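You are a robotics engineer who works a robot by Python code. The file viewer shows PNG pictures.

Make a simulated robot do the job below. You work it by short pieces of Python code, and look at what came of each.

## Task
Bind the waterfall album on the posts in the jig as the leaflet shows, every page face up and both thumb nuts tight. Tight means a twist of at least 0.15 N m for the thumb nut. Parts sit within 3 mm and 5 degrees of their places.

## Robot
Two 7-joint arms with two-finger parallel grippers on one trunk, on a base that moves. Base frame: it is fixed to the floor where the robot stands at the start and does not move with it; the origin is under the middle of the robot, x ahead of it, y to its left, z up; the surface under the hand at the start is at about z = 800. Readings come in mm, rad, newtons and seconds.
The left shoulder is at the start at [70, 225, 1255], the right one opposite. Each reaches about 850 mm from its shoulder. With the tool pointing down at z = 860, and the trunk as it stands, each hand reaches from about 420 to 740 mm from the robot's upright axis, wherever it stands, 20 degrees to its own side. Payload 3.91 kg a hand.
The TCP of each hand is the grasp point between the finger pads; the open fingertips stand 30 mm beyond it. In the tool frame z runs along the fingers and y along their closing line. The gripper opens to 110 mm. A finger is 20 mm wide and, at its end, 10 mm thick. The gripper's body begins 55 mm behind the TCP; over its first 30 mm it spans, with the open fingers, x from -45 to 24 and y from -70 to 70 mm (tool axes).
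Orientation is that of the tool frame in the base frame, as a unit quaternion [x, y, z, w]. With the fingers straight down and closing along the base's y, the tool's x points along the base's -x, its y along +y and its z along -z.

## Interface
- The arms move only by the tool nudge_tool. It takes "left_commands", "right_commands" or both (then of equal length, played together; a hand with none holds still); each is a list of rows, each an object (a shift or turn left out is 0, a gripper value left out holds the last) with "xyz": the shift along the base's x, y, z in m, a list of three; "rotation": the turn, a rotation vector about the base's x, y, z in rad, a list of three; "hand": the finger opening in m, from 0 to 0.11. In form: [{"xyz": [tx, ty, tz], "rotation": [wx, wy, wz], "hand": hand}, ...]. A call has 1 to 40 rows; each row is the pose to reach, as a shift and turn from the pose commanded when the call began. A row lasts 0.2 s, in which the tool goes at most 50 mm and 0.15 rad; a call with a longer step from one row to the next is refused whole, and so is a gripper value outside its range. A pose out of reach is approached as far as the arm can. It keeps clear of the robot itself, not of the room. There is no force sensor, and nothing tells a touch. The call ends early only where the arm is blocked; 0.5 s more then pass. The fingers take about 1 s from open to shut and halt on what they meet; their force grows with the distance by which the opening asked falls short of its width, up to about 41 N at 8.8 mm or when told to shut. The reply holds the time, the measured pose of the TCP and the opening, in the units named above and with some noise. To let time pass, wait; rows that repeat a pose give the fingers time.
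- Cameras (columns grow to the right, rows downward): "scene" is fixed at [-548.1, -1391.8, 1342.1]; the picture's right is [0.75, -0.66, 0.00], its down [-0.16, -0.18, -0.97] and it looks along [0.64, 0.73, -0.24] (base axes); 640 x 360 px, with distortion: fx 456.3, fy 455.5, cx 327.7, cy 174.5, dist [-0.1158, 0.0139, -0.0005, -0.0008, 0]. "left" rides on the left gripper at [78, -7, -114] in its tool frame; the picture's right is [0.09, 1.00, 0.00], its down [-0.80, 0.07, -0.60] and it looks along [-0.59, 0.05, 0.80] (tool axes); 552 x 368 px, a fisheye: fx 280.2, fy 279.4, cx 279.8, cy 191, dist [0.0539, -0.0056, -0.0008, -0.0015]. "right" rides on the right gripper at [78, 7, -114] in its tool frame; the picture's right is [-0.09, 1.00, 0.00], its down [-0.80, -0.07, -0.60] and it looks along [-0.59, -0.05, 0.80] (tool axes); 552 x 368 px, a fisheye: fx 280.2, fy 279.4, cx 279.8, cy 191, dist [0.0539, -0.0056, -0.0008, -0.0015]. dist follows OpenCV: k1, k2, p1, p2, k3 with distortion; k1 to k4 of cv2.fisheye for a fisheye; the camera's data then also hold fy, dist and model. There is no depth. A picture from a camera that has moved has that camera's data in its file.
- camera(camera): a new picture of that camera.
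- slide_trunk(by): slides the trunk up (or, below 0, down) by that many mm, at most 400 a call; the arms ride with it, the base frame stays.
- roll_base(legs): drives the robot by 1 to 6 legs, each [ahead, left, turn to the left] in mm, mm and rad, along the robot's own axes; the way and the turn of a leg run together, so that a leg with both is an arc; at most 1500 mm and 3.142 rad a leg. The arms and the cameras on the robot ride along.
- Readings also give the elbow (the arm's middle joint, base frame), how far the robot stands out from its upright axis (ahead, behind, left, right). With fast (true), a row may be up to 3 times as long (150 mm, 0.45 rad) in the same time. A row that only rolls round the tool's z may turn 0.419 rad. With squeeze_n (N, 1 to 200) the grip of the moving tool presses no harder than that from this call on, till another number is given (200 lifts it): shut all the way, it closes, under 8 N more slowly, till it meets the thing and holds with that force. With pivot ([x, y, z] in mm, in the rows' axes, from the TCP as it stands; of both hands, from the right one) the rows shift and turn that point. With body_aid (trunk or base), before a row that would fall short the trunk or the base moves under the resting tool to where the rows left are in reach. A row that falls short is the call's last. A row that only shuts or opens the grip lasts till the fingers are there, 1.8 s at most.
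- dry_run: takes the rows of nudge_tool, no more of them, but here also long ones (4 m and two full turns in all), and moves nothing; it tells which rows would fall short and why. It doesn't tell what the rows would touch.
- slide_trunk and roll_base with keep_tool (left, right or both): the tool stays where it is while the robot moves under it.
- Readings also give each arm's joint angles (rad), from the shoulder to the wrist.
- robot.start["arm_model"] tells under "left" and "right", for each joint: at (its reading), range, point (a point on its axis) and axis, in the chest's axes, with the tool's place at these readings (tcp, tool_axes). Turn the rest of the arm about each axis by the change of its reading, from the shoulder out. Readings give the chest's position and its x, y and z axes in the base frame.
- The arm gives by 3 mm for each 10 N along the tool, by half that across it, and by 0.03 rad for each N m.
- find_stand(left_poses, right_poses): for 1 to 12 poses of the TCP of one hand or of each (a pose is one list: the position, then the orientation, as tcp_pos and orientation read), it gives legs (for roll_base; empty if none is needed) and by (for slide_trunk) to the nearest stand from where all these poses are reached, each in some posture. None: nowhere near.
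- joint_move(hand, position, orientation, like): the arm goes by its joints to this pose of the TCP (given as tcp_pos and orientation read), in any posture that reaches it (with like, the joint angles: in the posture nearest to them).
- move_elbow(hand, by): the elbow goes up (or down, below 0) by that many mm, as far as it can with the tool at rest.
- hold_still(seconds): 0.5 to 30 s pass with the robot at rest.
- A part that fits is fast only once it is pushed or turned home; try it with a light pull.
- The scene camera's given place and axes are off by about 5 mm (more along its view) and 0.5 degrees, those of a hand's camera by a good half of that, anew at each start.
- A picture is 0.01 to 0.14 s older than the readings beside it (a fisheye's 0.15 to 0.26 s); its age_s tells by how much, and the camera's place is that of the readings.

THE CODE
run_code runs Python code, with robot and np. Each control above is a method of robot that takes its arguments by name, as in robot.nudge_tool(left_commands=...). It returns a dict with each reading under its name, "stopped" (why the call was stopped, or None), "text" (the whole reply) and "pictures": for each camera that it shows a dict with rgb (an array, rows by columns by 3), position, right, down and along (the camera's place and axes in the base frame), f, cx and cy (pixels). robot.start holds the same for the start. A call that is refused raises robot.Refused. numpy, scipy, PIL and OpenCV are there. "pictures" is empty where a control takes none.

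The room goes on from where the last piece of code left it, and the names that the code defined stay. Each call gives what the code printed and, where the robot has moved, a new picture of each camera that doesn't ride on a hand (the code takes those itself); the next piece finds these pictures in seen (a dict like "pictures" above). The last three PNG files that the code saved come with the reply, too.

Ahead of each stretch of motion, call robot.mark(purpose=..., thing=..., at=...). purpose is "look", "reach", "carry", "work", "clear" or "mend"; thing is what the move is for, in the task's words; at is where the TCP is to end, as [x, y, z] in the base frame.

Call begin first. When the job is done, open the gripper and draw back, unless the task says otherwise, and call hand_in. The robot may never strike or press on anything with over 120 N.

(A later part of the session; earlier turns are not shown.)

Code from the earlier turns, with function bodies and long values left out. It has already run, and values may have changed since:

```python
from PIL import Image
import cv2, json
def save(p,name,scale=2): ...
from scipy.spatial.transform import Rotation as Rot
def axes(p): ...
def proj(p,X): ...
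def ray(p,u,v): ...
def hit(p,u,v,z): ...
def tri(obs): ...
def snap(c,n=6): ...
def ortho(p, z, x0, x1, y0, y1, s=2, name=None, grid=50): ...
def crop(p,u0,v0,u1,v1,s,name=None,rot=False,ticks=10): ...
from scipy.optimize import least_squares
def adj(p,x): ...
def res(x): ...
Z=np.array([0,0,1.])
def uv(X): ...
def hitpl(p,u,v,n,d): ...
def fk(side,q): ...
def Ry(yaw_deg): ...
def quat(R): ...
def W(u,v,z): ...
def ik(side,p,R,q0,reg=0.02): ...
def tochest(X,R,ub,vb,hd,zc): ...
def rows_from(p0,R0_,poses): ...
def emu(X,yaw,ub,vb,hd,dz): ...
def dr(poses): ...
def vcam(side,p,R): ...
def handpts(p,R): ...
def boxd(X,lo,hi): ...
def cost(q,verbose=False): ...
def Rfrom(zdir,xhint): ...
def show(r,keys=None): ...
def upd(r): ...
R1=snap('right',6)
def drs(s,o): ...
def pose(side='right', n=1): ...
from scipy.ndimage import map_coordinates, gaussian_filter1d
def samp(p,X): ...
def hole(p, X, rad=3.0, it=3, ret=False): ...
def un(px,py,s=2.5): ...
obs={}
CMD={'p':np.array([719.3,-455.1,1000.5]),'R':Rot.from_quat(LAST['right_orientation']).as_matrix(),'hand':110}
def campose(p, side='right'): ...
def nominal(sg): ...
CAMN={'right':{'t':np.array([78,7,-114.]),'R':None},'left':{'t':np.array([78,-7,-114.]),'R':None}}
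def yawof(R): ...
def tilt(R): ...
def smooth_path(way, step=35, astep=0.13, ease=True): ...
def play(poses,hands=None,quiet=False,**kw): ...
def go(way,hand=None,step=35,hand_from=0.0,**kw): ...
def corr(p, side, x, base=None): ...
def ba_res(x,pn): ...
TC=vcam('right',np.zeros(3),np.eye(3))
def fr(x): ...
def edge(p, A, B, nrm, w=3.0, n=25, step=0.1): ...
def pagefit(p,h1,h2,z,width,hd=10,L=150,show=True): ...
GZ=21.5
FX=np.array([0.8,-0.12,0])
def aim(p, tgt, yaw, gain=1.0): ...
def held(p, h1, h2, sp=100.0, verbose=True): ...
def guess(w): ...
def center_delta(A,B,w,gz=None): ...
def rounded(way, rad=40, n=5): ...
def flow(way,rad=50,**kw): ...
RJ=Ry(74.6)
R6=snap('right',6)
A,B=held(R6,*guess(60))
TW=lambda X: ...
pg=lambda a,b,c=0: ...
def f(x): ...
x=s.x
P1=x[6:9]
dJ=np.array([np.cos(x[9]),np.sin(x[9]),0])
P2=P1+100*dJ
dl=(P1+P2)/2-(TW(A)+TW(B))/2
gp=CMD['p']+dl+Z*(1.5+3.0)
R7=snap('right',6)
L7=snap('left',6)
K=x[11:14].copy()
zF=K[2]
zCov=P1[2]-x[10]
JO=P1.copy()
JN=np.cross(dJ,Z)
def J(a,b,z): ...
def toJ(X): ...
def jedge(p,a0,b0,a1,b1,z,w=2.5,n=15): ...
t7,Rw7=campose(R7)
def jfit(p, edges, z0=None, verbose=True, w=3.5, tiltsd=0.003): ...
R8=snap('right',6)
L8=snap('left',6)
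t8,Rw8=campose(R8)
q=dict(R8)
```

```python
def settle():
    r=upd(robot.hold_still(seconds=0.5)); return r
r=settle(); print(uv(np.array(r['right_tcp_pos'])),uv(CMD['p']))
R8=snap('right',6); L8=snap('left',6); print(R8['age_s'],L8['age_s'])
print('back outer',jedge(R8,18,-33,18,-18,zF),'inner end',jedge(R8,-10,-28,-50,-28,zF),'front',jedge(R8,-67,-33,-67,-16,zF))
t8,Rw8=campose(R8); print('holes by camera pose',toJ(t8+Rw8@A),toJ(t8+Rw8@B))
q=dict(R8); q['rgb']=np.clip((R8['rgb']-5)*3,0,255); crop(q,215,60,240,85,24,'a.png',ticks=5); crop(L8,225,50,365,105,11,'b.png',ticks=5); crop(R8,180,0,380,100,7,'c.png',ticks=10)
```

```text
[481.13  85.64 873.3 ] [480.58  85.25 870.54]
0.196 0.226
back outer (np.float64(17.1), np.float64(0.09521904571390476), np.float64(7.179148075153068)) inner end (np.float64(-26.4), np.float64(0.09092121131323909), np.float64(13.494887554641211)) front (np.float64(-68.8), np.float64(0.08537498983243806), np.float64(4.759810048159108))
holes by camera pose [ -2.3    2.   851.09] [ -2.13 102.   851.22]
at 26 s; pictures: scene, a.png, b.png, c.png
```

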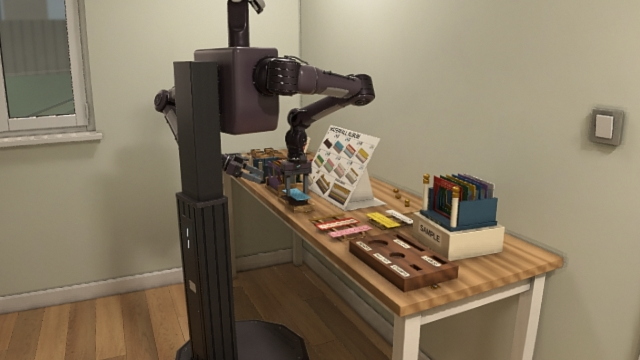

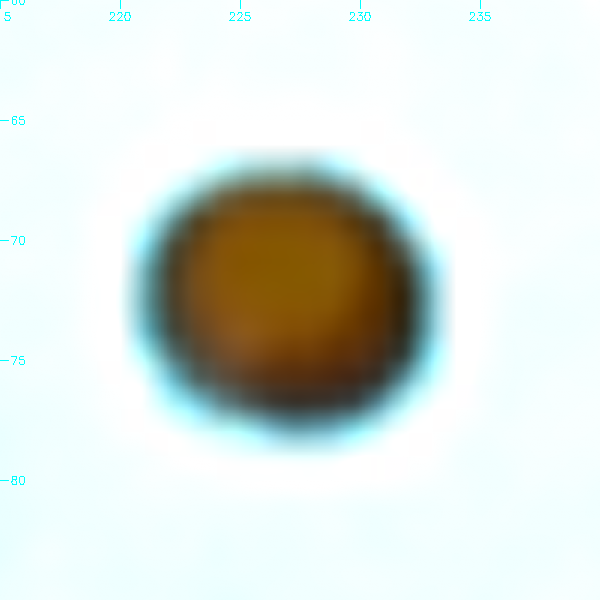

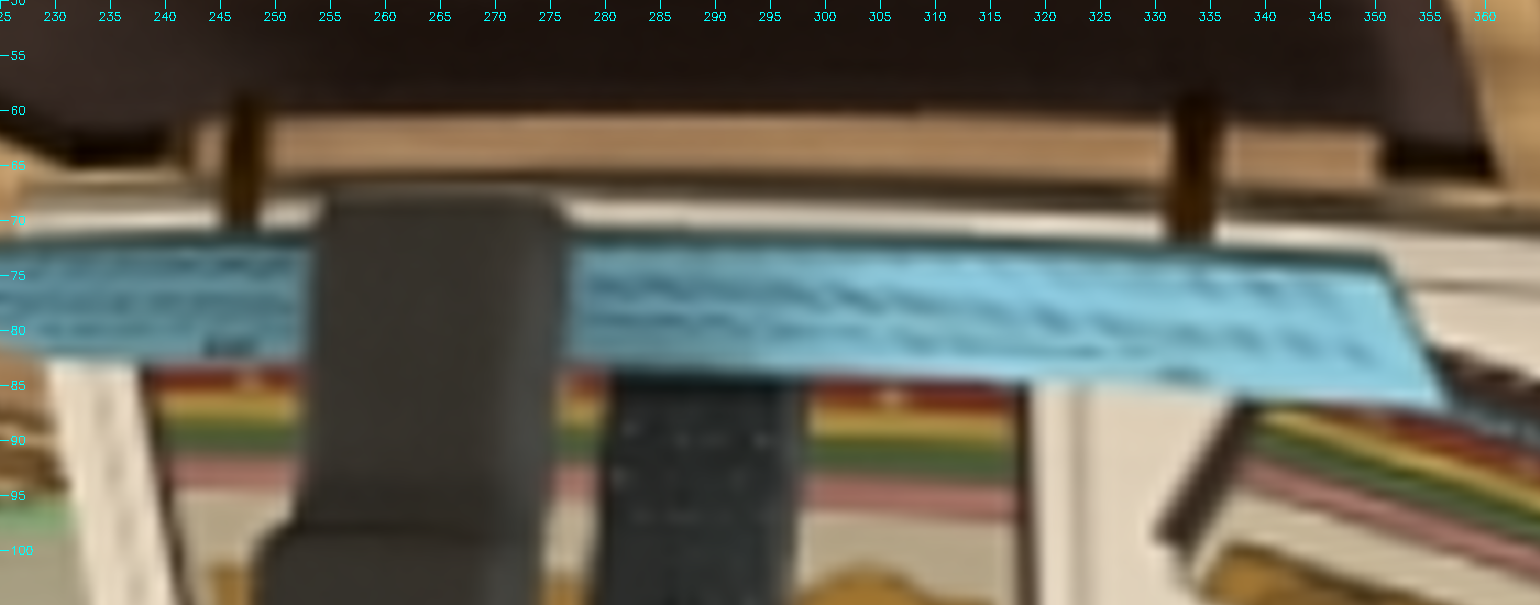

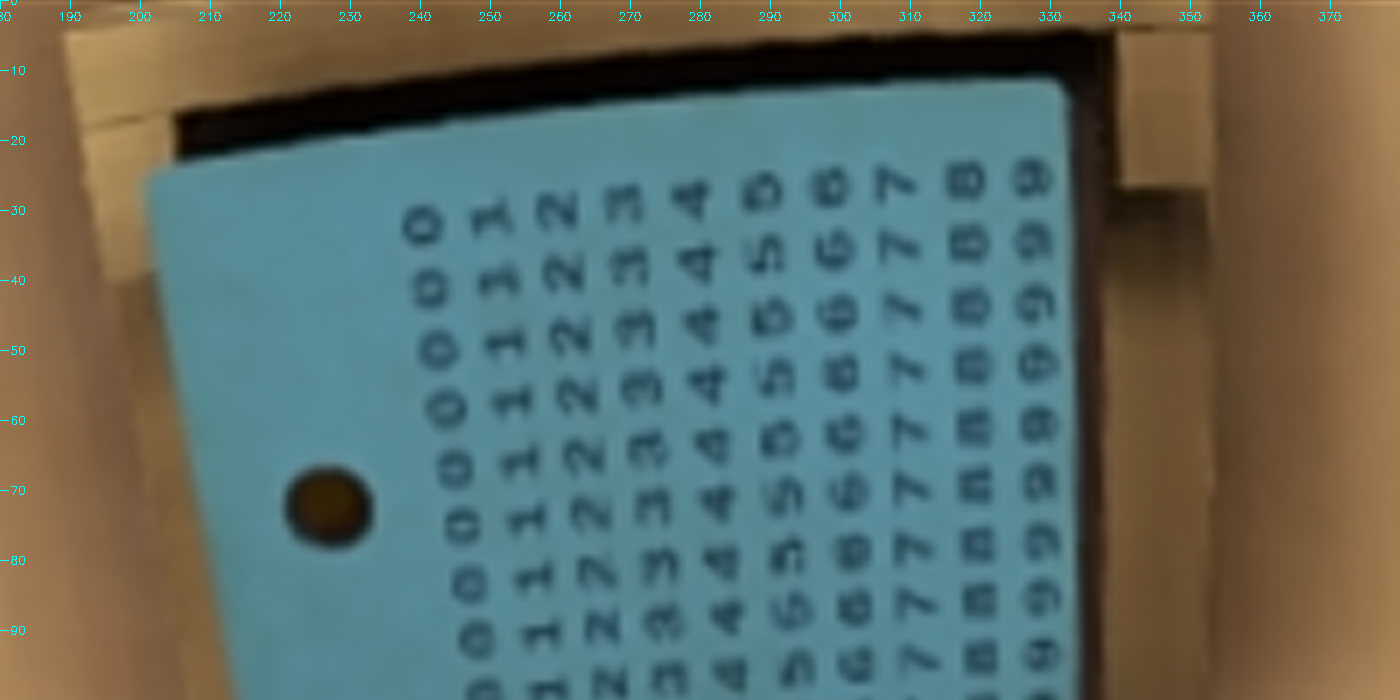

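```python
g0=CMD['p']+0.55*JN
r=play([(g0-Z*d_,CMD['R']) for d_ in (1.5,4,7.5,11.5,15,17)]); settle()
R9=snap('right',4); L9=snap('left',4)
A9,B9=held(R9,*guess(60))
crop(R9,120,0,440,260,4,'a.png',ticks=20); crop(L9,180,20,380,110,7,'b.png',rot=True)
```

```text
t 27.3 tcp uv [479.52  86.23 855.4 ] err [-1.61  0.99  1.86] yaw 74.63 tilt [-5.  4.] open 59.7 q [ 1.41  0.12 -2.08  1.88 -1.1  -0.3   1.99] chest 1301.3
holes in tool [ 49.59 -21.76  20.1 ] [-50.41 -21.62  20.1 ] px [225.02  75.63] [253.82 227.86] dia 8.04 7.65 skew deg -0.08
at 28 s; pictures: scene, a.png, b.png
```

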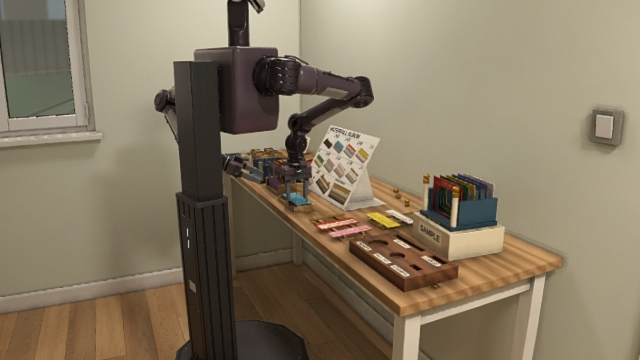

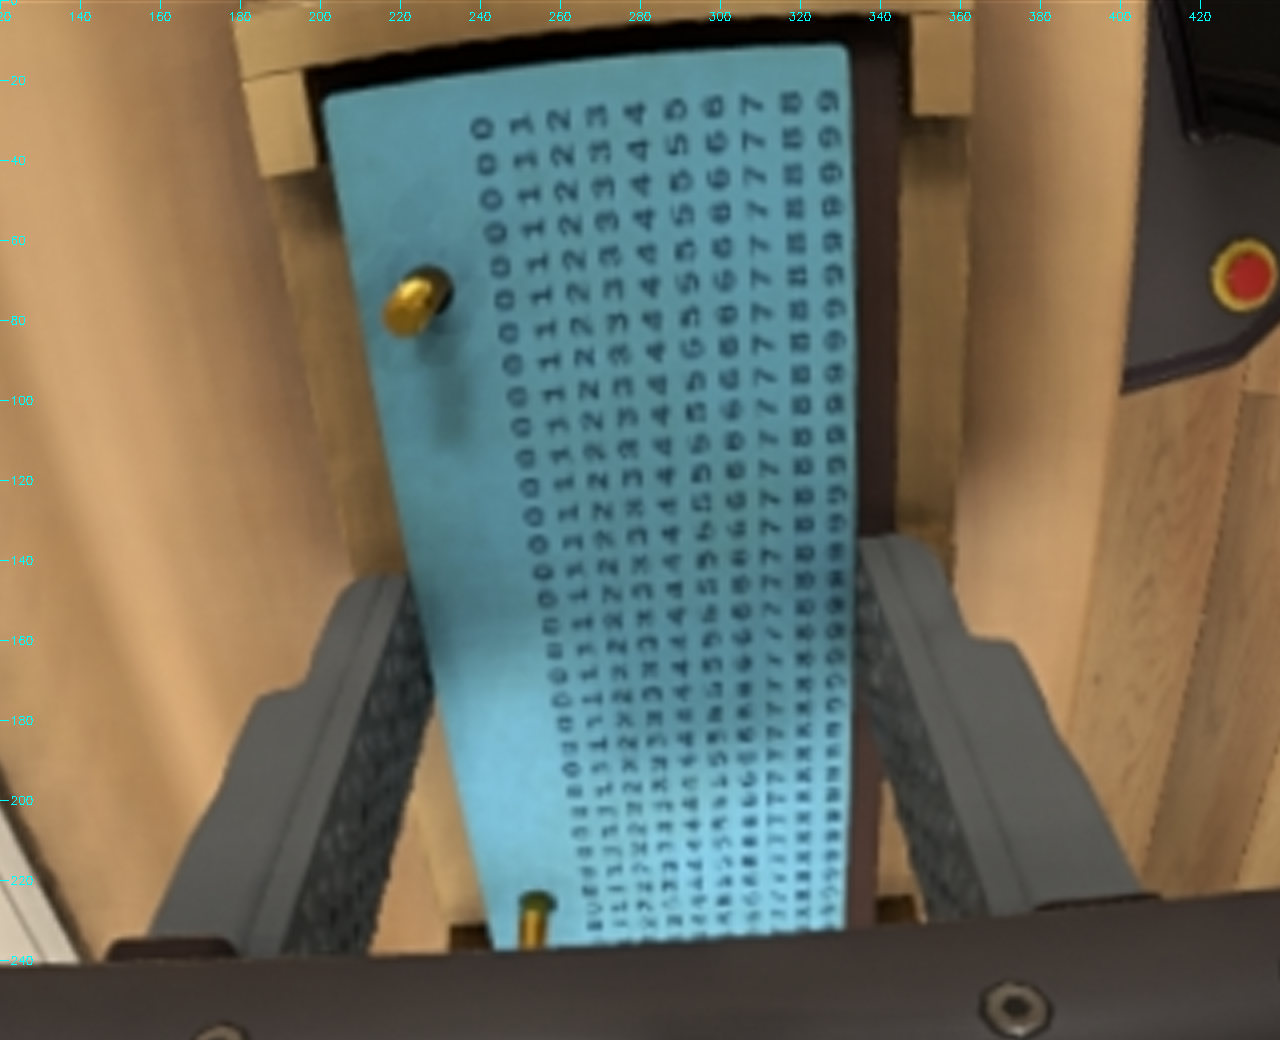

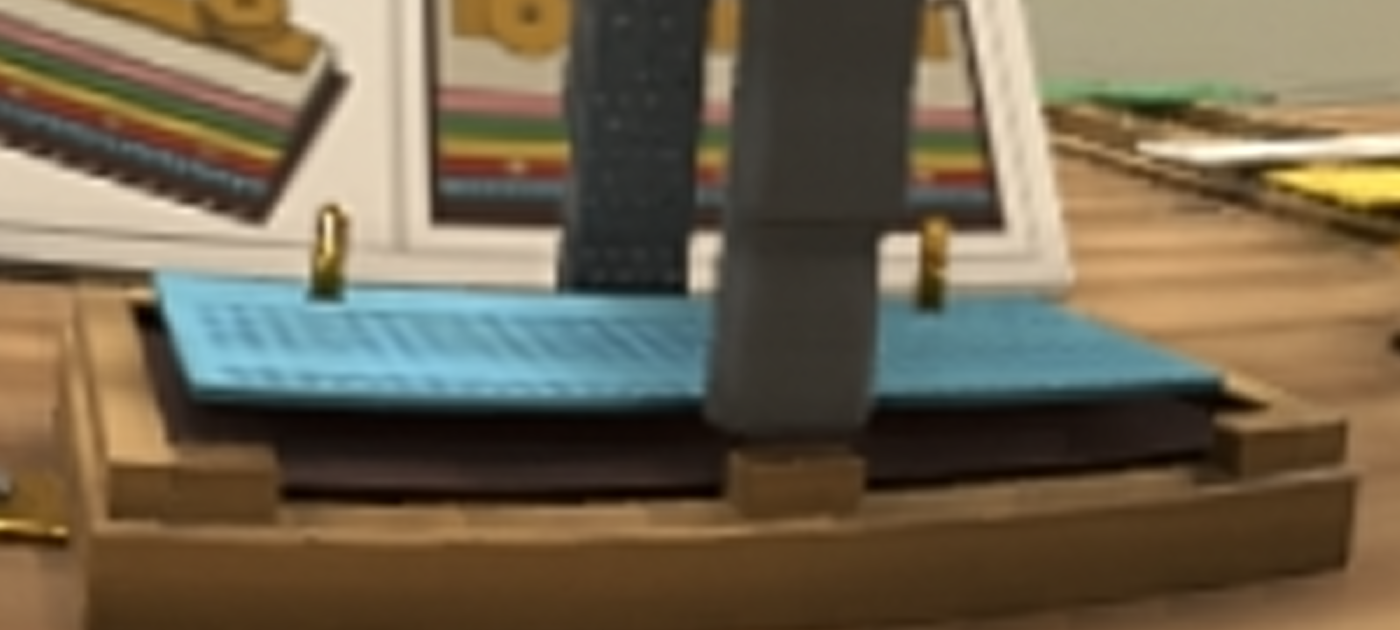

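```python
robot.mark(purpose='clear',thing='blue page',at=(CMD['p']+Z*30).tolist())
PLACE={'blue':(CMD['p'].copy(),CMD['R'].copy(),A.copy(),B.copy())}
r=play([(CMD['p'],CMD['R'])],hands=[70]); CMD['hand']=70
r=go([(CMD['p']+Z*30,CMD['R'])],step=20); settle()
R10=snap('right',8); L10=snap('left',6)
crop(R10,140,0,420,250,4.4,'a.png',ticks=20); crop(L10,180,20,380,110,7,'b.png',rot=True)
```

```text
t 28.4 tcp uv [480.03  86.27 855.9 ] err [-1.11  1.02  2.36] yaw 74.63 tilt [-4.  1.] open 70.1 q [ 1.41  0.12 -2.08  1.88 -1.1  -0.3   1.99] chest 1301.3
t 29.2 tcp uv [481.66  85.99 887.  ] err [0.53 0.75 3.46] yaw 74.63 tilt [-5.  4.] open 70.1 q [ 1.46  0.14 -2.02  1.95 -1.17 -0.27  2.04] chest 1301.3
at 30 s; pictures: scene, a.png, b.png
```

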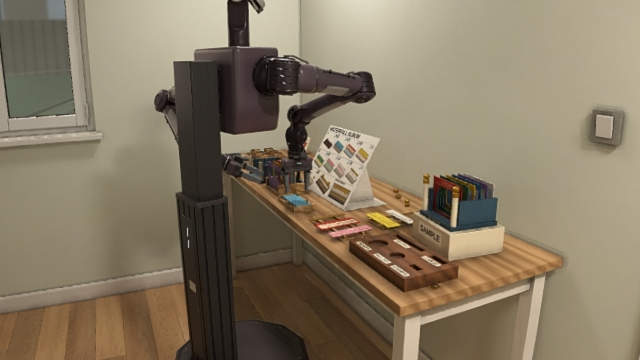

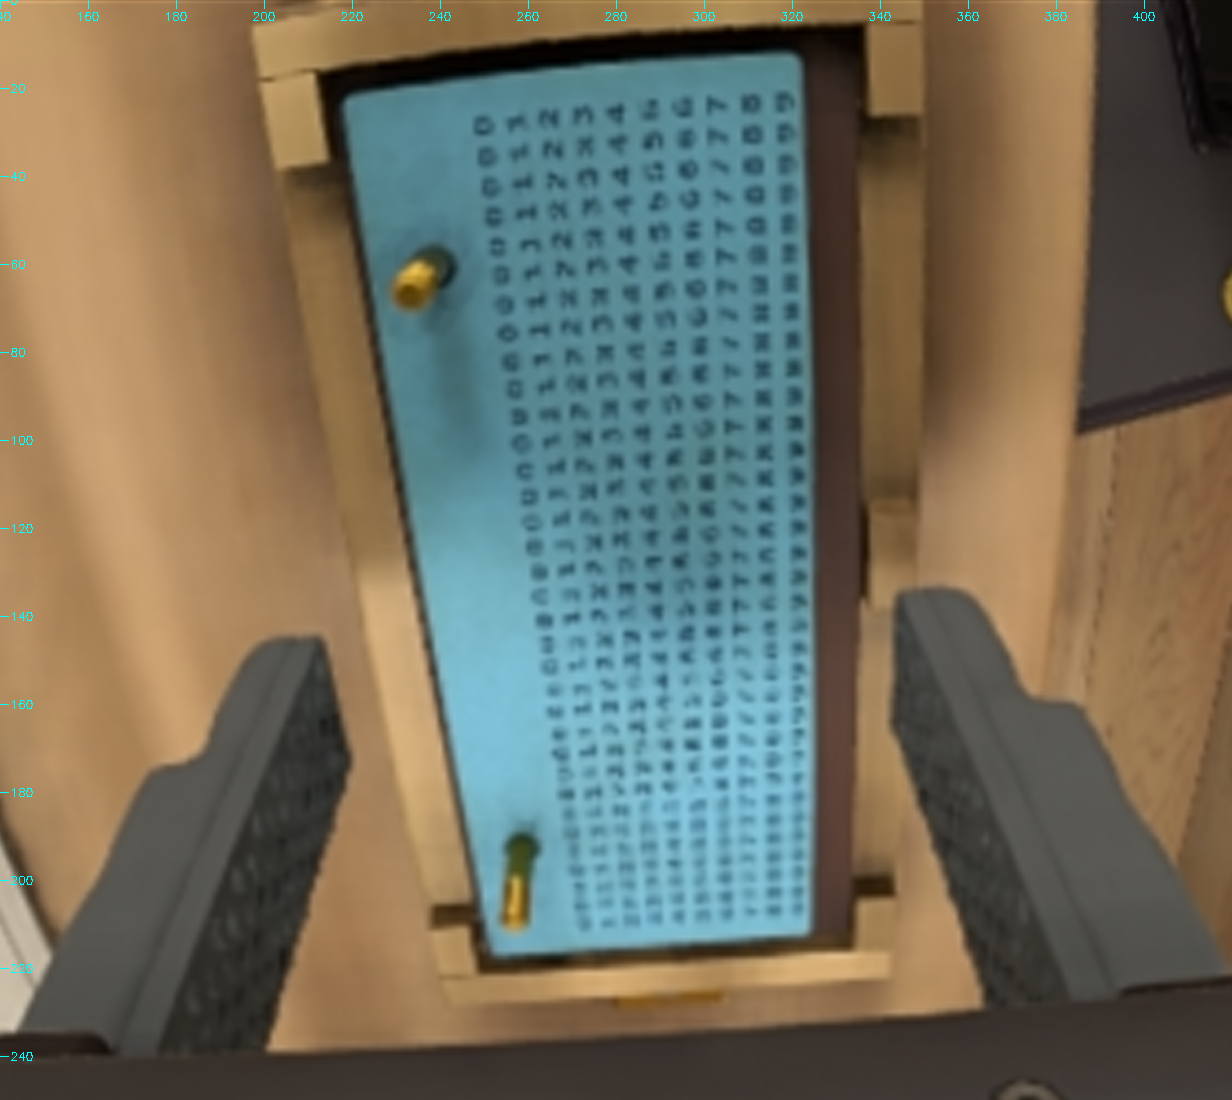

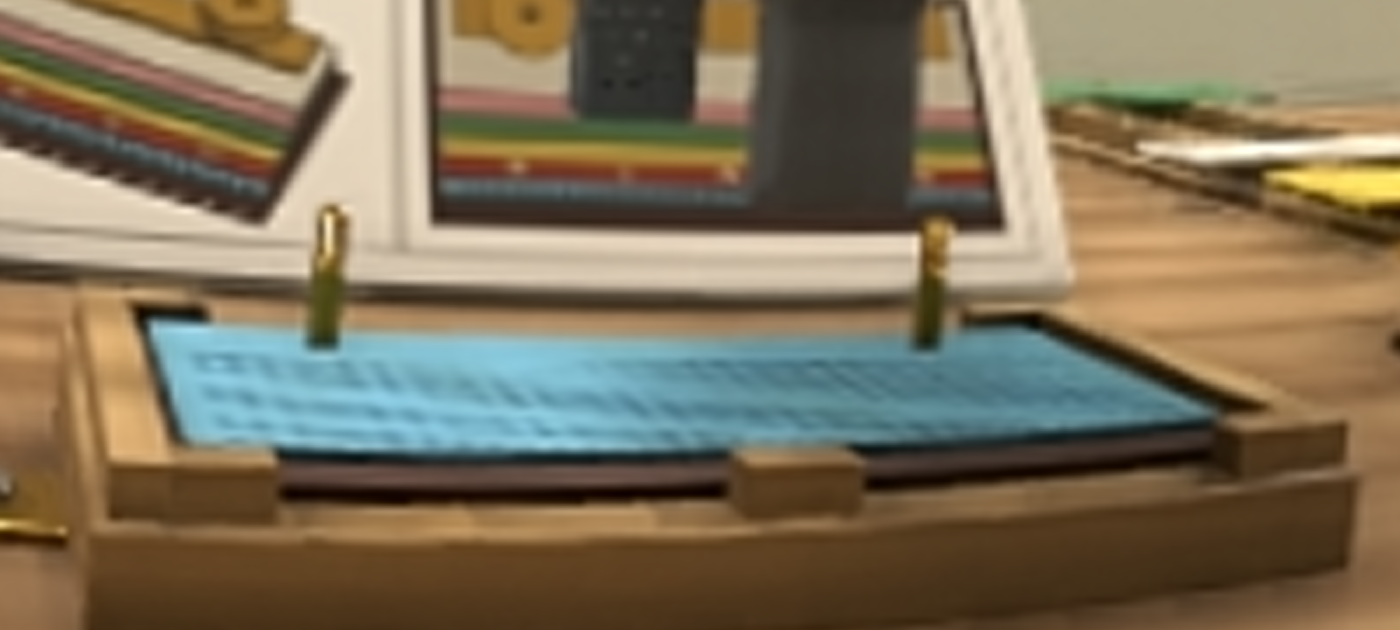

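```python
a_=crop(R10,222,48,252,78,24,ticks=5); b_=crop(R10,243,185,273,215,24,ticks=5); Image.fromarray(np.hstack([a_,b_])).save('a.png')
print(toJ(hit(R10,233.3,66.2,P1[2])),toJ(hit(R10,257.2,209.2,P1[2])),toJ(hit(R10,239,60.5,zCov+1.5)),toJ(hit(R10,258.6,192.5,zCov+1.5)))
```

```text
[ -1.58   2.41 847.3 ] [ -1.68 101.97 847.3 ] [ -1.76   3.28 825.66] [ -1.29 103.34 825.66]
at 30 s; pictures: a.png
```

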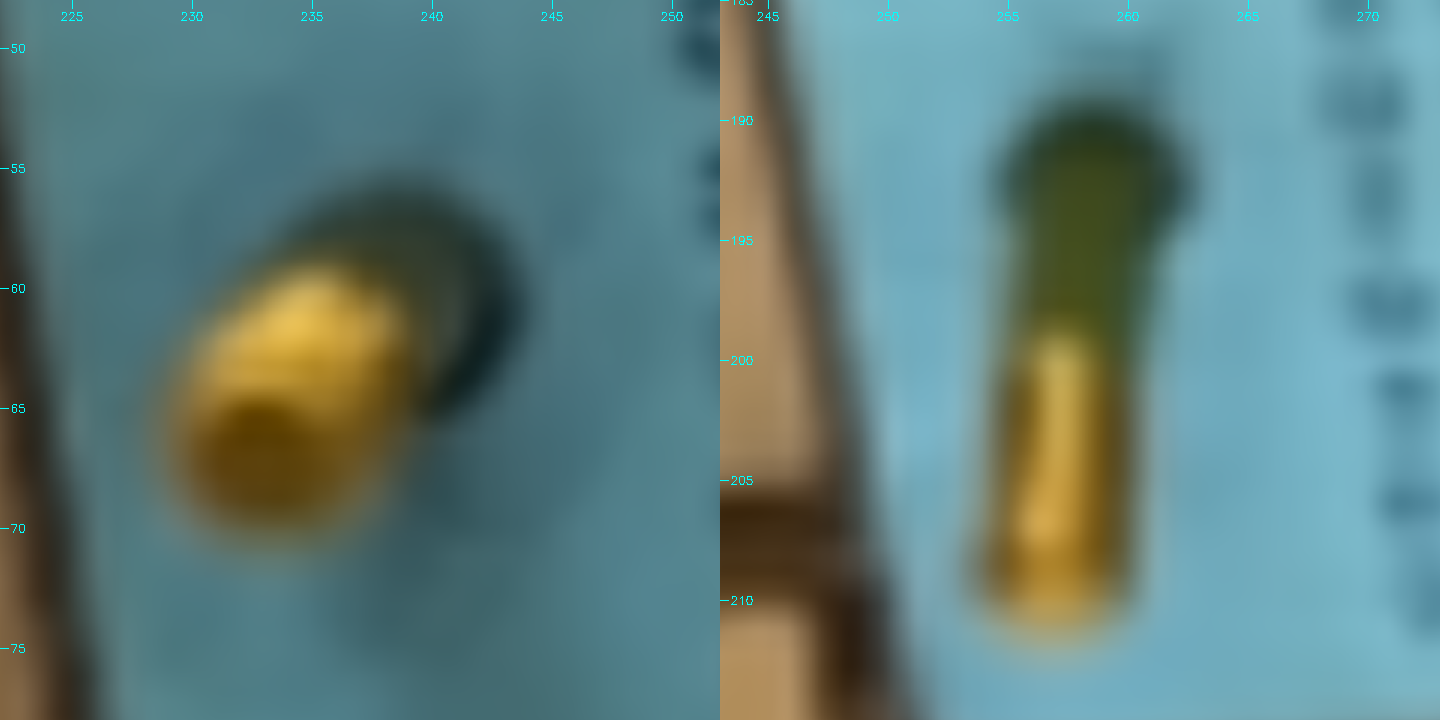

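```python
zT=847.3
def f(x):
    c=adj(R10,x[:6]); zb=x[6]
    return np.r_[np.concatenate([proj(c,J(0,0,zT))-(232.9,67.0),proj(c,J(0,100,zT))-(256.8,209.8),proj(c,J(x[7],x[8],zb))-(238.8,60.7),proj(c,J(x[9],100+x[8],zb))-(258.8,192.7)])/0.25,x[:2]/0.005,x[2]/0.02,x[3:6]/5,(zb-825.7)/0.5,x[7:10]/0.35]
s=least_squares(f,np.r_[np.zeros(6),825.7,0,0,0]); print(s.x[:3]*1000,s.x[3:],s.fun.round(1)); C10=adj(R10,s.x[:6])
E={}
for nm,e in {'backR':(18.9,-33,18.9,-18),'inR':(8,-28.4,-55,-28.4),'frontInR':(-59.6,-26,-59.6,-18),'frontOutR':(-67.6,-33,-67.6,-18),'blockR_b':(17,-16.2,12.5,-16.2),'blockR_f':(-61,-16.2,-66,-16.2),
 'backL':(18.9,118,18.9,134),'frontInL':(-59.6,118,-59.6,126),'frontOutL':(-67.6,118,-67.6,134),'inL':(5,128.4,-55,128.4),'backInR':(11.2,-26,11.2,-18)}.items():
    E[nm]=jedge(C10,*e,zF,w=2.2); print(nm,np.round(E[nm],2))
im=ortho(C10,zF,JO[0]-90,JO[0]+65,JO[1]-50,JO[1]+170,6,None,grid=0)
def orthoJ(p,z,a0,a1,b0,b1,s,name=None,gain=1):
    aa=a1-(np.arange(int((a1-a0)*s))+.5)/s; bb=b1-(np.arange(int((b1-b0)*s))+.5)/s
    AA,BB=np.meshgrid(aa,bb,indexing='ij'); X=J(0,0,z)+AA[...,None]*JN+BB[...,None]*dJ
    im=np.clip(samp(p,X)*gain,0,255).astype(np.uint8).copy()
    for a in range(int(np.ceil(a0/10)*10),int(a1),10): r_=int((a1-a)*s); cv2.line(im,(0,r_),(8,r_),(0,255,255),1); cv2.putText(im,str(a),(10,r_+4),0,0.38,(0,255,255),1)
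    for b in range(int(np.ceil(b0/10)*10),int(b1),10): c_=int((b1-b)*s); cv2.line(im,(c_,0),(c_,8),(0,255,255),1); cv2.putText(im,str(b),(c_-10,20),0,0.38,(0,255,255),1)
    if name: Image.fromarray(im).save(name)
    return im
_=orthoJ(C10,zF,-80,30,-45,145,7,'a.png')
```

```text
[-2.5  -1.15 -0.3 ] [  0.22  -2.79   0.61 826.06  -0.27   0.4   -0.1 ] [ 0.3  0.1  0.2  0.5 -0.4 -0.1 -0.2 -0.5 -0.5 -0.2 -0.   0.  -0.6  0.1  0.7 -0.8  1.2 -0.3]
backR [19.    0.47  8.85]
inR [-28.6    0.11  16.81]
frontInR [-59.9    0.08  14.19]
frontOutR [-67.2    0.07   5.69]
blockR_b [-16.3    0.1   13.67]
blockR_f [-16.1    0.07  10.74]
backL [19.2   0.26  1.62]
frontInL [-59.2    0.05   9.04]
frontOutL [-67.2    0.74   1.45]
inL [128.4    0.23   9.62]
backInR [11.5   0.07 17.33]
at 30 s; pictures: a.png
```

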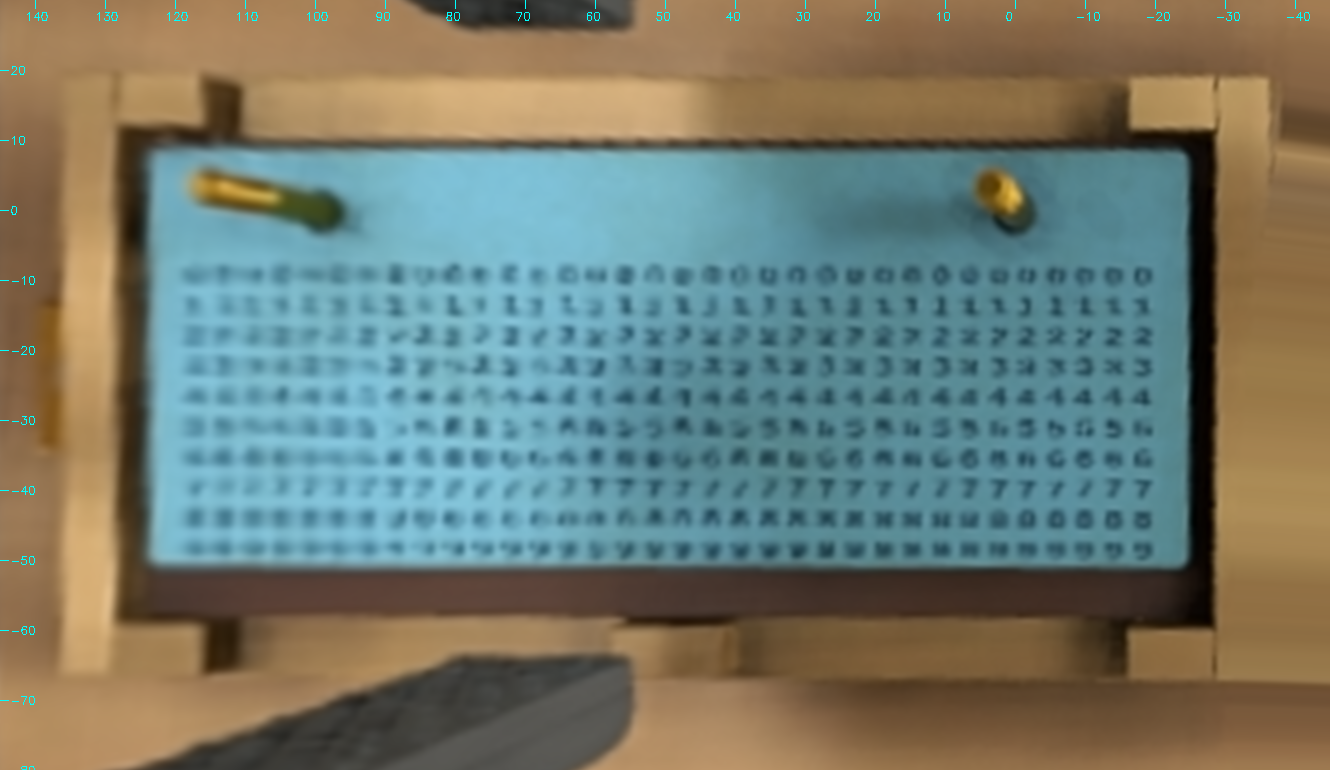

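```python
EJ=[(19.0,-33,19.0,-18,zF),(8,-28.55,-55,-28.55,zF),(-59.9,-26,-59.9,-18,zF),(-67.2,-33,-67.2,-18,zF),(-61,-16.1,-66,-16.1,zF),(-59.2,118,-59.2,126,zF)]
def align(p,A,B,edges=None,verbose=True):
    c=jfit(p,edges or EJ,verbose=verbose); t,R=campose(c); a=toJ(t+R@A); b=toJ(t+R@B)
    if verbose: print('holes in jig frame',a,b-[0,100,0])
    return c,a,b-[0,100,0]
for p in (R8,R9): align(p,A,B)
# red page from R1
m,d,n,sp,o=pagefit(R1,hit(R1,*obs[('R1','redH1')],823),hit(R1,*obs[('R1','redH2')],823),823,55,hd=9)
print(m,d,n)
```

```text
jfit n 77 rms 0.272 adj [16.67 -1.19 15.02] [ 0.87 -5.15  0.82]
holes in jig frame [ -0.97  -0.11 852.3 ] [ -2.3   -0.13 854.06]
jfit n 77 rms 0.147 adj [ 1.6  -0.55  5.13] [-0.18 -1.88 -0.13]
holes in jig frame [ -0.59   0.34 832.87] [ -0.93   0.34 833.03]
spacing 100.17 dia 6.71 6.1 mid [ 504.95 -190.71  823.  ] yaw -12.34 {'spine': [-1.2, -0.95, -1.35], 'fore': [-0.3, 1.4, -0.85], 'e1': [-1.5, 0.15, -1.5], 'e2': [0.5, 0.3, -2.5]}
[ 436.18 -317.96  823.  ] [ 0.98 -0.21  0.  ] [-0.21 -0.98  0.  ]
at 30 s; pictures: none, as the robot has not moved
```

```python
def visible(p,X,w,L=150,zp=21.5,opening=None,mar=2.5):
    t,R=campose(p); x=R.T@(X-t); o=CAMN['right']['t']; q=proj(p,X)
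    if q[1]<3 or q[1]>(243-(q[0]-100)*0.058)-5: return False
    if w:
        h=o+(x-o)*(zp-o[2])/(x[2]-o[2])
        if abs(h[0]-0.8)<L/2+mar and abs(h[1])<w/2+mar: return False
    op=w if opening is None else opening
    for zz in np.arange(-55,27,2.):
        h=o+(x-o)*(zz-o[2])/(x[2]-o[2])
        if abs(h[0])<12+mar and op/2-1<abs(h[1])<op/2+(13 if zz>3 else 20)+mar: return False
    return True
def vis_edges(p,edges,w,**kw):
    out=[]
    for a0,b0,a1,b1,z in edges:
        ts=np.linspace(0,1,21); ok=np.array([visible(p,J(a0+(a1-a0)*t,b0+(b1-b0)*t,z),w,**kw) for t in ts])
        i=0
        while i<21:
            if ok[i]:
                j=i
                while j<20 and ok[j+1]: j+=1
                if (j-i)/20*np.hypot(a1-a0,b1-b0)>=3: out.append((a0+(a1-a0)*ts[i],b0+(b1-b0)*ts[i],a0+(a1-a0)*ts[j],b0+(b1-b0)*ts[j],z))
                i=j
            i+=1
    return out
def pre(p,dxyz):
    q=dict(p); q['position']=p['position']+dxyz; return q
PRE=-2.3*dJ+1.6*JN   # usual offset of the readings at the jig
for p in (R8,R9):
    q=pre(p,PRE); e=vis_edges(q,EJ,60); print(len(e)); align(q,A,B,e)
def hover_page(m,yaw,w,z=875):
    R=Ry(yaw); return np.array([m[0],m[1],z])+R[:,1]*(w/2-9)-R@FX,R
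hp,hR=hover_page(m,167.7,55)
robot.mark(purpose='reach',thing='red page',at=[hp[0],hp[1],843])
c0=uv(CMD['p'])
r=flow([(W(c0[0],c0[1]-40,905),CMD['R']),(hp+Z*35,hR),(hp,hR)],rad=35,hand=72,step=42); settle()
R11=snap('right',4); crop(R11,60,0,500,260,3.2,'a.png',ticks=20)
def see_page(p,m,yaw):
    dd=-Ry(yaw)[:,0]; return held(p,proj(p,np.array([m[0],m[1],822])-dd*50),proj(p,np.array([m[0],m[1],822])+dd*50))
def held(p,h1,h2,sp=100.0,verbose=True,z=None):
    q=dict(TC); q['rgb']=p['rgb']
    if z is None:
        z=-114+(GZ+114)*sp/np.linalg.norm(hit(q,*h1,GZ)-hit(q,*h2,GZ))
    for it in range(3):
        a=hole(q,hit(q,*h1,z)); b=hole(q,hit(q,*h2,z)); h1,h2=a[1],b[1]
        z=-114+(z+114)*sp/np.linalg.norm(a[0]-b[0])
    A=hit(q,*h1,z); B=hit(q,*h2,z)
    if verbose: print('holes in tool',A,B,'px',h1,h2,'dia',round(a[2],2),round(b[2],2),'skew deg',round(np.degrees((A[1]-B[1])/100),2))
    return A,B
def outline(p,A,B,w,L=150,hd=9):
    q=dict(TC); q['rgb']=p['rgb']; m=(A+B)/2; d=(A-B)/np.linalg.norm(A-B); n=np.cross([0,0,1.],d); o={}
    for nm,S,E_,nr in [('spine',m-n*hd+d*68,m-n*hd+d*20,n),('spine_far',m-n*hd-d*30,m-n*hd-d*55,n),('fore',m+n*(w-hd)+d*68,m+n*(w-hd)+d*20,n),('fore_far',m+n*(w-hd)-d*30,m+n*(w-hd)-d*55,n),('end',m+d*L/2-n*(hd-3),m+d*L/2+n*(w-hd-3),d)]:
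        _,g,_=edge(q,S,E_,nr); o[nm]=round(float(np.median(g)),2)
    print(o); return o
A,B=see_page(R11,m,167.7); _=outline(R11,A,B,55)
```

```text
6
jfit n 74 rms 0.26 adj [22.28 -0.77 14.8 ] [ 0.05 -3.42  0.8 ]
holes in jig frame [ -0.88  -0.25 852.38] [ -2.18  -0.28 854.68]
5
jfit n 63 rms 0.219 adj [-0.17  0.73 -2.63] [-1.95 -2.56  0.06]
holes in jig frame [ -0.41  -3.57 832.98] [  0.03  -3.57 832.94]
t 34.4 tcp uv [ 505.34 -208.59  875.5 ] err [0.18 0.76 0.5 ] yaw 167.94 tilt [-6. -1.] open 72.2 q [ 1.37  1.43 -2.14  2.33 -0.98 -0.52 -0.61] chest 1301.7
holes in tool [ 51.74 -19.78  52.17] [-48.25 -19.94  52.17] px [237.5  59.1] [258.69 195.87] dia 5.9 6.18 skew deg 0.09
{'spine': -0.1, 'spine_far': 0.0, 'fore': 0.1, 'fore_far': 0.1, 'end': 0.2}
at 35 s; pictures: scene, a.png
```

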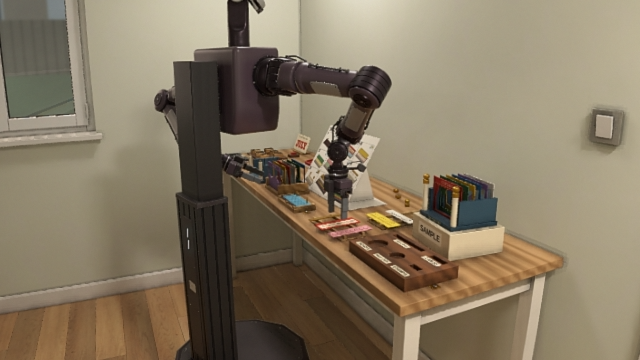

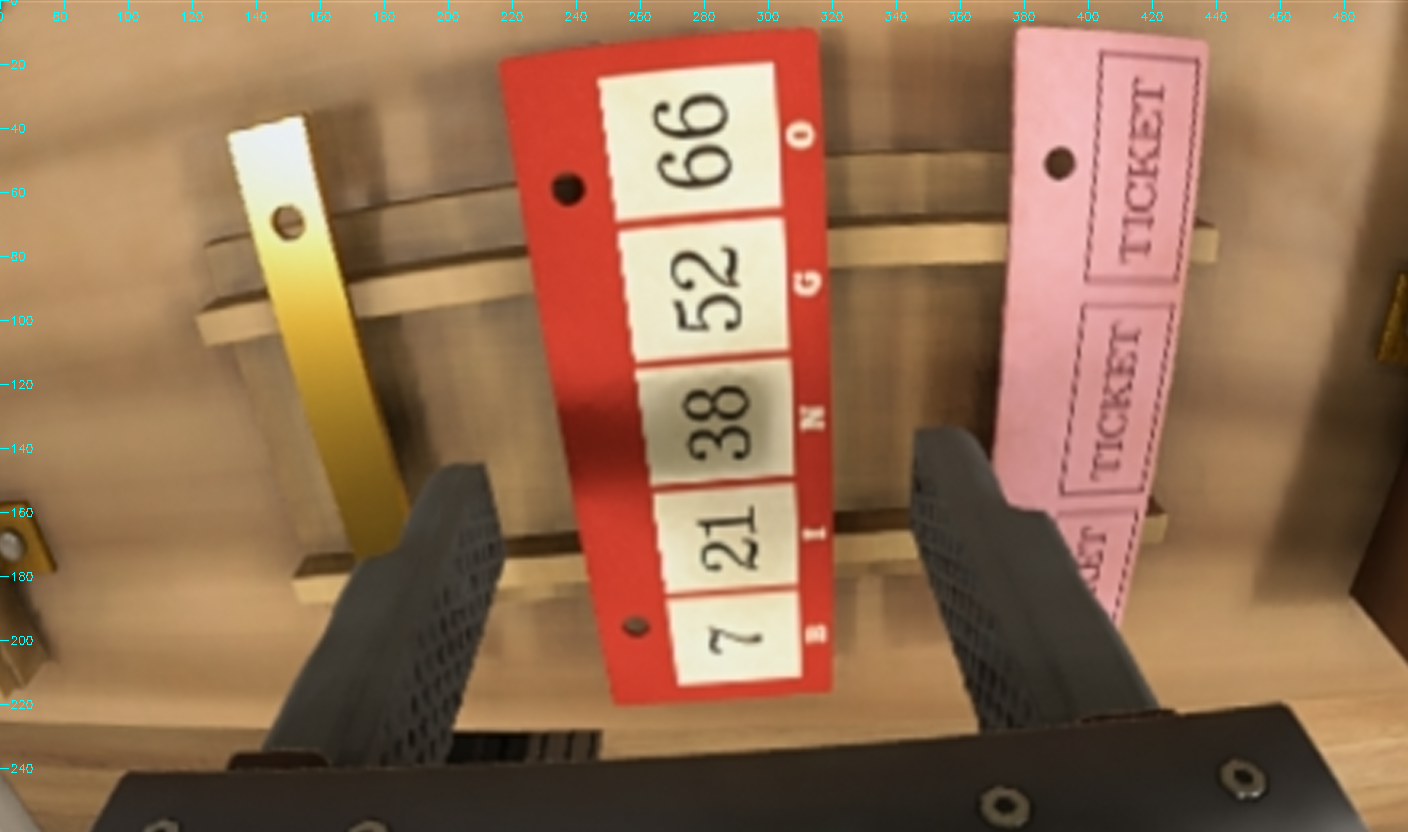

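```python
def grip_page(A,B,w,name,gz=21.0,sq=12,L=150):
    dl=center_delta(A,B,w,gz); sk=np.degrees((A[1]-B[1])/100)-0.15
    gR=Rot.from_euler('z',-sk,degrees=True).as_matrix()@CMD['R']; gp=CMD['p']+dl
    robot.mark(purpose='reach',thing=name,at=gp.tolist())
    go([(gp+Z*12,gR),(gp,gR)],hand=w+11,step=16,quiet=True); settle()
    p=snap('right',4); A,B=held(p,*guess(w)); dl=center_delta(A,B,w,gz); print('left to go',uv(dl))
    if np.linalg.norm(dl)>5: print('too far off'); return p,A,B
    if abs(dl[2])>0.7 or abs(dl@CMD['R'][:,1])>1.3:
        play([(CMD['p']+dl,CMD['R'])]*2,hands=[None,0],squeeze_n=sq)
    else: play([(CMD['p'],CMD['R'])],hands=[0],squeeze_n=sq)
    CMD['hand']=0
    p=snap('right',4); A,B=held(p,*guess(w)); return p,A,B
R12,A,B=grip_page(A,B,55,'red page')
crop(R12,120,0,440,260,3,'a.png',ticks=20)
```

```text
holes in tool [ 50.02 -17.78  22.69] [-49.98 -17.92  22.69] px [233.79  72.55] [259.44 224.41] dia 5.95 6.0 skew deg 0.08
left to go [-0.74 -0.81 -1.69]
t 37.9 tcp uv [ 504.78 -207.71  845.2 ] err [-0.52  1.16  3.06] yaw 167.71 tilt [-4.  1.] open 54.7 q [ 1.29  1.36 -2.16  2.25 -0.86 -0.55 -0.67] chest 1301.7
holes in tool [ 51.74 -18.42  21.6 ] [-48.26 -18.56  21.6 ] px [231.63  69.77] [258.05 223.72] dia 5.96 6.09 skew deg 0.08
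at 38 s; pictures: scene, a.png
```

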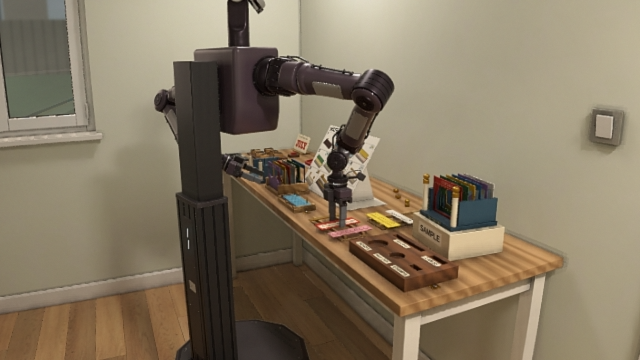

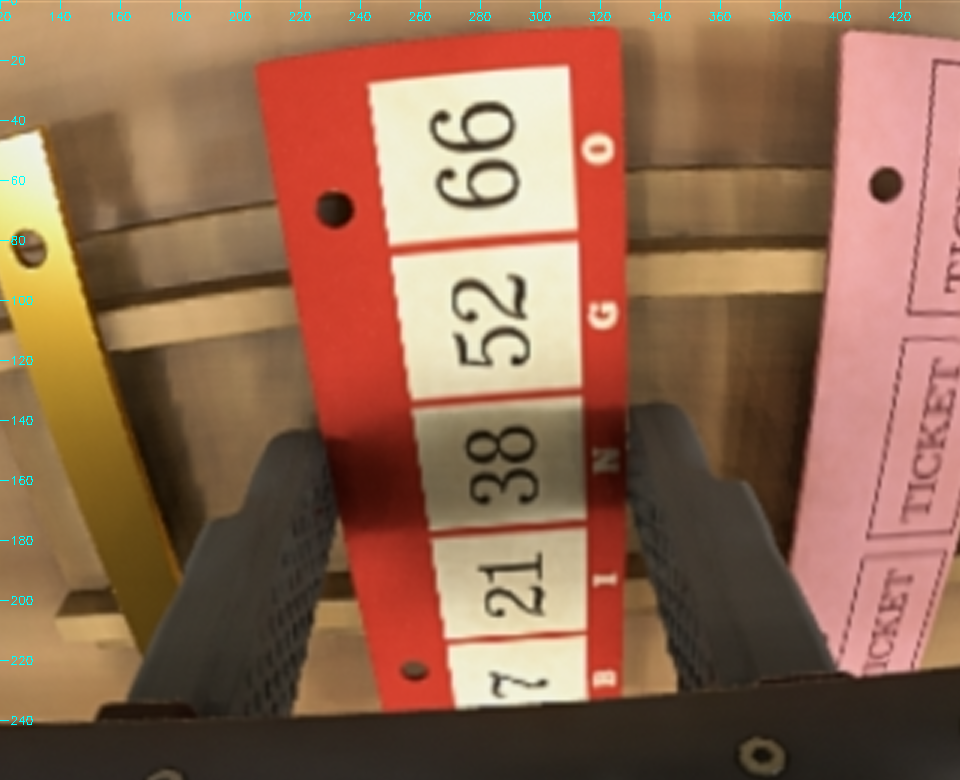

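```python
def pedge(c,pts,nr,w,pol):
    g=np.arange(-w,w+1e-6,0.1); I=samp(c,pts[:,None,:]+g[None,:,None]*nr)
    D=gaussian_filter1d(I,2.5,axis=1,order=1,mode='nearest')
    G=np.linalg.norm(D,axis=-1) if pol==0 else D.mean(-1)*pol
    i=G.argmax(1); return g[i],G.max(1)
def epts(e,sp=1.5):
    a0,b0,a1,b1,z=e[:5]; n=max(4,int(np.hypot(a1-a0,b1-b0)/sp)); return np.array([J(a0+(a1-a0)*t,b0+(b1-b0)*t,z) for t in np.linspace(0,1,n)]),(JN if a0==a1 else dJ)
EM=[]
for e in [(19,-33,19,-18,zF,0),(8,-28.55,-55,-28.55,zF,-1),(-59.9,-26,-59.9,-18,zF,-1),(-67.2,-33,-67.2,-18,zF,0),(-61.5,-16.1,-65.5,-16.1,zF,-1),(17.5,-16.3,13,-16.3,zF,-1),(11.5,-26,11.5,-18,zF,1),(-59.2,118,-59.2,126,zF,-1),(-58.7,-8,-58.7,36,zCov,-1),(-58.7,62,-58.7,105,zCov,-1),(11.5,118,11.5,126,zF,1),(-61.5,116,-65.5,116,zF,1)]:
    pts,nr=epts(e); g,G=pedge(C10,pts,nr,1.8,e[5]); m_=np.median(g); e=list(e)
    if e[0]==e[2]: e[0]+=m_; e[2]+=m_
    else: e[1]+=m_; e[3]+=m_
    EM.append(e); print(np.round(e,2),round(np.std(g),2),np.median(G).round(1))
def jfit(p,w_page,opening=None,verbose=True,L=150,draw=None):
    p=pre(p,PRE); c=dict(p); xx=np.zeros(6)
    for it,ww in enumerate((3.0,1.2,0.8)):
        M=[]
        for e in EM:
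            if it==0 and e[5]==0: continue
            pts,nr=epts(e); mar=3.0 if it==0 else 1.5
            v=np.array([visible(c,X,w_page,L=L,opening=opening,mar=mar) for X in pts])
            if v.sum()<3: continue
            pts=pts[v]; g,G=pedge(c,pts,nr,ww,e[5])
            ok=(np.abs(g-np.median(g))<0.5)&(G>0.4*np.median(G))&(G>1.0)&(np.abs(g)<ww-0.05)
            for X,gg in zip(pts[ok],g[ok]): M.append((proj(c,X+gg*nr),e[4],nr,X@nr))
        D=np.array([axes(p)@ray(p,*m[0]) for m in M]); zz=np.array([m[1] for m in M]); NN=np.array([m[2] for m in M]); dd=np.array([m[3] for m in M])
        def f(x):
            q=adj(p,x); r=D@axes(q); X=q['position']+r*((zz-q['position'][2])/r[:,2])[:,None]
            e=((X*NN).sum(1)-dd)/0.4; e=np.sign(e)*np.sqrt(np.log1p(e*e))
            return np.r_[e,(x[:2]-[-0.0025,-0.001])/0.001,x[2]/0.003,x[3:]/1.5]
        s=least_squares(f,xx,x_scale=[.001,.001,.001,1,1,1]); xx=s.x; c=adj(p,xx)
    if verbose: print('jfit n',len(M),'rms',round(np.sqrt(np.mean(s.fun[:-6]**2))*.4,3),'adj',xx[:3]*1000,xx[3:])
    c['M']=np.array([m[0] for m in M]); return c
def align(p,A,B,w,verbose=True,**kw):
    c=jfit(p,w,verbose=verbose,**kw); t,R=campose(c); a=toJ(t+R@A); b=toJ(t+R@B)-[0,100,0]
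    if verbose: print('holes in jig frame',a,b)
    return c,a,b
for p in (R8,R9): align(p,*PLACE['blue'][2:],60)
c=jfit(R10,0,opening=70); print(c['position']-C10['position'])
```

```text
[ 19.   -33.    19.   -18.   828.08   0.  ] 0.1 9.1
[  8.   -28.65 -55.   -28.65 828.08  -1.  ] 0.12 9.6
[-59.8  -26.   -59.8  -18.   828.08  -1.  ] 0.07 8.1
[-67.2  -33.   -67.2  -18.   828.08   0.  ] 0.05 5.7
[-61.5  -16.1  -65.5  -16.1  828.08  -1.  ] 0.04 6.1
[ 17.5  -16.35  13.   -16.35 828.08  -1.  ] 0.08 7.8
[ 11.4  -26.    11.4  -18.   828.08   1.  ] 0.08 9.9
[-59.2  118.   -59.2  126.   828.08  -1.  ] 0.04 5.2
[-59.    -8.   -59.    36.   824.16  -1.  ] 0.14 3.3
[-58.75  62.   -58.75 105.   824.16  -1.  ] 0.18 4.2
[ 12.   118.    12.   126.   828.08   1.  ] 0.17 6.6
[-61.5  115.85 -65.5  115.85 828.08   1.  ] 0.11 4.9
jfit n 108 rms 0.109 adj [-2.45 -0.97  0.88] [-0.12  0.47  0.59]
holes in jig frame [ -0.75  -0.15 851.67] [ -0.67  -0.15 851.59]
jfit n 106 rms 0.091 adj [-2.38 -0.91  0.61] [-1.21  1.24 -0.05]
holes in jig frame [ -0.5    0.15 832.88] [ -0.39   0.15 832.67]
jfit n 149 rms 0.116 adj [-2.5  -0.94 -0.02] [-0.67 -0.17  0.59]
[ 0.04 -0.03 -0.03]
at 38 s; pictures: none, as the robot has not moved
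```

```python
pb,Rb,Ab,Bb=PLACE['blue']; OFF=np.array([-0.45,0.15,832.8])-(toJ(pb+Rb@(Ab+Bb)/2)-[0,50,0]); print(OFF)
def jig_cmd(A,B,ztop):
    R=Rot.from_euler('z',(0.2-np.degrees((A[1]-B[1])/100)),degrees=True).as_matrix()@RJ
    return J(-OFF[0],50-OFF[1],ztop-OFF[2])-R@(A+B)/2,R
def carry(A,B,name,via,ztop=852.5):
    gp,gR=jig_cmd(A,B,ztop); c0=uv(CMD['p'])
    robot.mark(purpose='carry',thing=name,at=(gp-Z*18).tolist())
    flow([(W(c0[0],c0[1],900),CMD['R'])]+via+[(gp+Z*28,gR),(gp,gR)],rad=35,step=42); settle()
def view(p,l,w,extra=None):
    a_=crop(p,150,0,390,245,3.2,ticks=20); h=proj(TC,A); q=dict(p); q['rgb']=np.clip(p['rgb']*1.8,0,255)
    b_=crop(q,int(h[0])-12,int(h[1])-12,int(h[0])+12,int(h[1])+12,16,ticks=5); b2=np.zeros((a_.shape[0],b_.shape[1],3),np.uint8); b2[:b_.shape[0]]=b_
    Image.fromarray(np.hstack([a_,b2])).save('a.png'); crop(l,180,25,380,105,7,'b.png',rot=True)
carry(A,B,'red page',[])
R13=snap('right',6); L13=snap('left',4); A,B=held(R13,proj(TC,A),proj(TC,B),z=A[2]); c,a,b=align(R13,A,B,55); view(R13,L13,55)
```

```text
[ 0.15 -0.81  0.86]
t 42.7 tcp uv [481.69  85.49 874.6 ] err [-2.45 -0.64  1.36] yaw 74.73 tilt [4. 5.] open 54.2 q [ 1.41  0.15 -2.01  1.92 -1.18 -0.31  2.01] chest 1299.8
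holes in tool [ 51.79 -18.53  21.76] [-48.21 -18.7   21.76] px [231.45  69.64] [257.84 223.52] dia 6.09 5.99 skew deg 0.1
jfit n 97 rms 0.102 adj [-2.39 -1.06  1.33] [0.73 1.26 1.16]
holes in jig frame [ -0.63  -1.01 852.6 ] [ -0.85  -1.01 852.66]
at 43 s; pictures: scene, a.png, b.png
```

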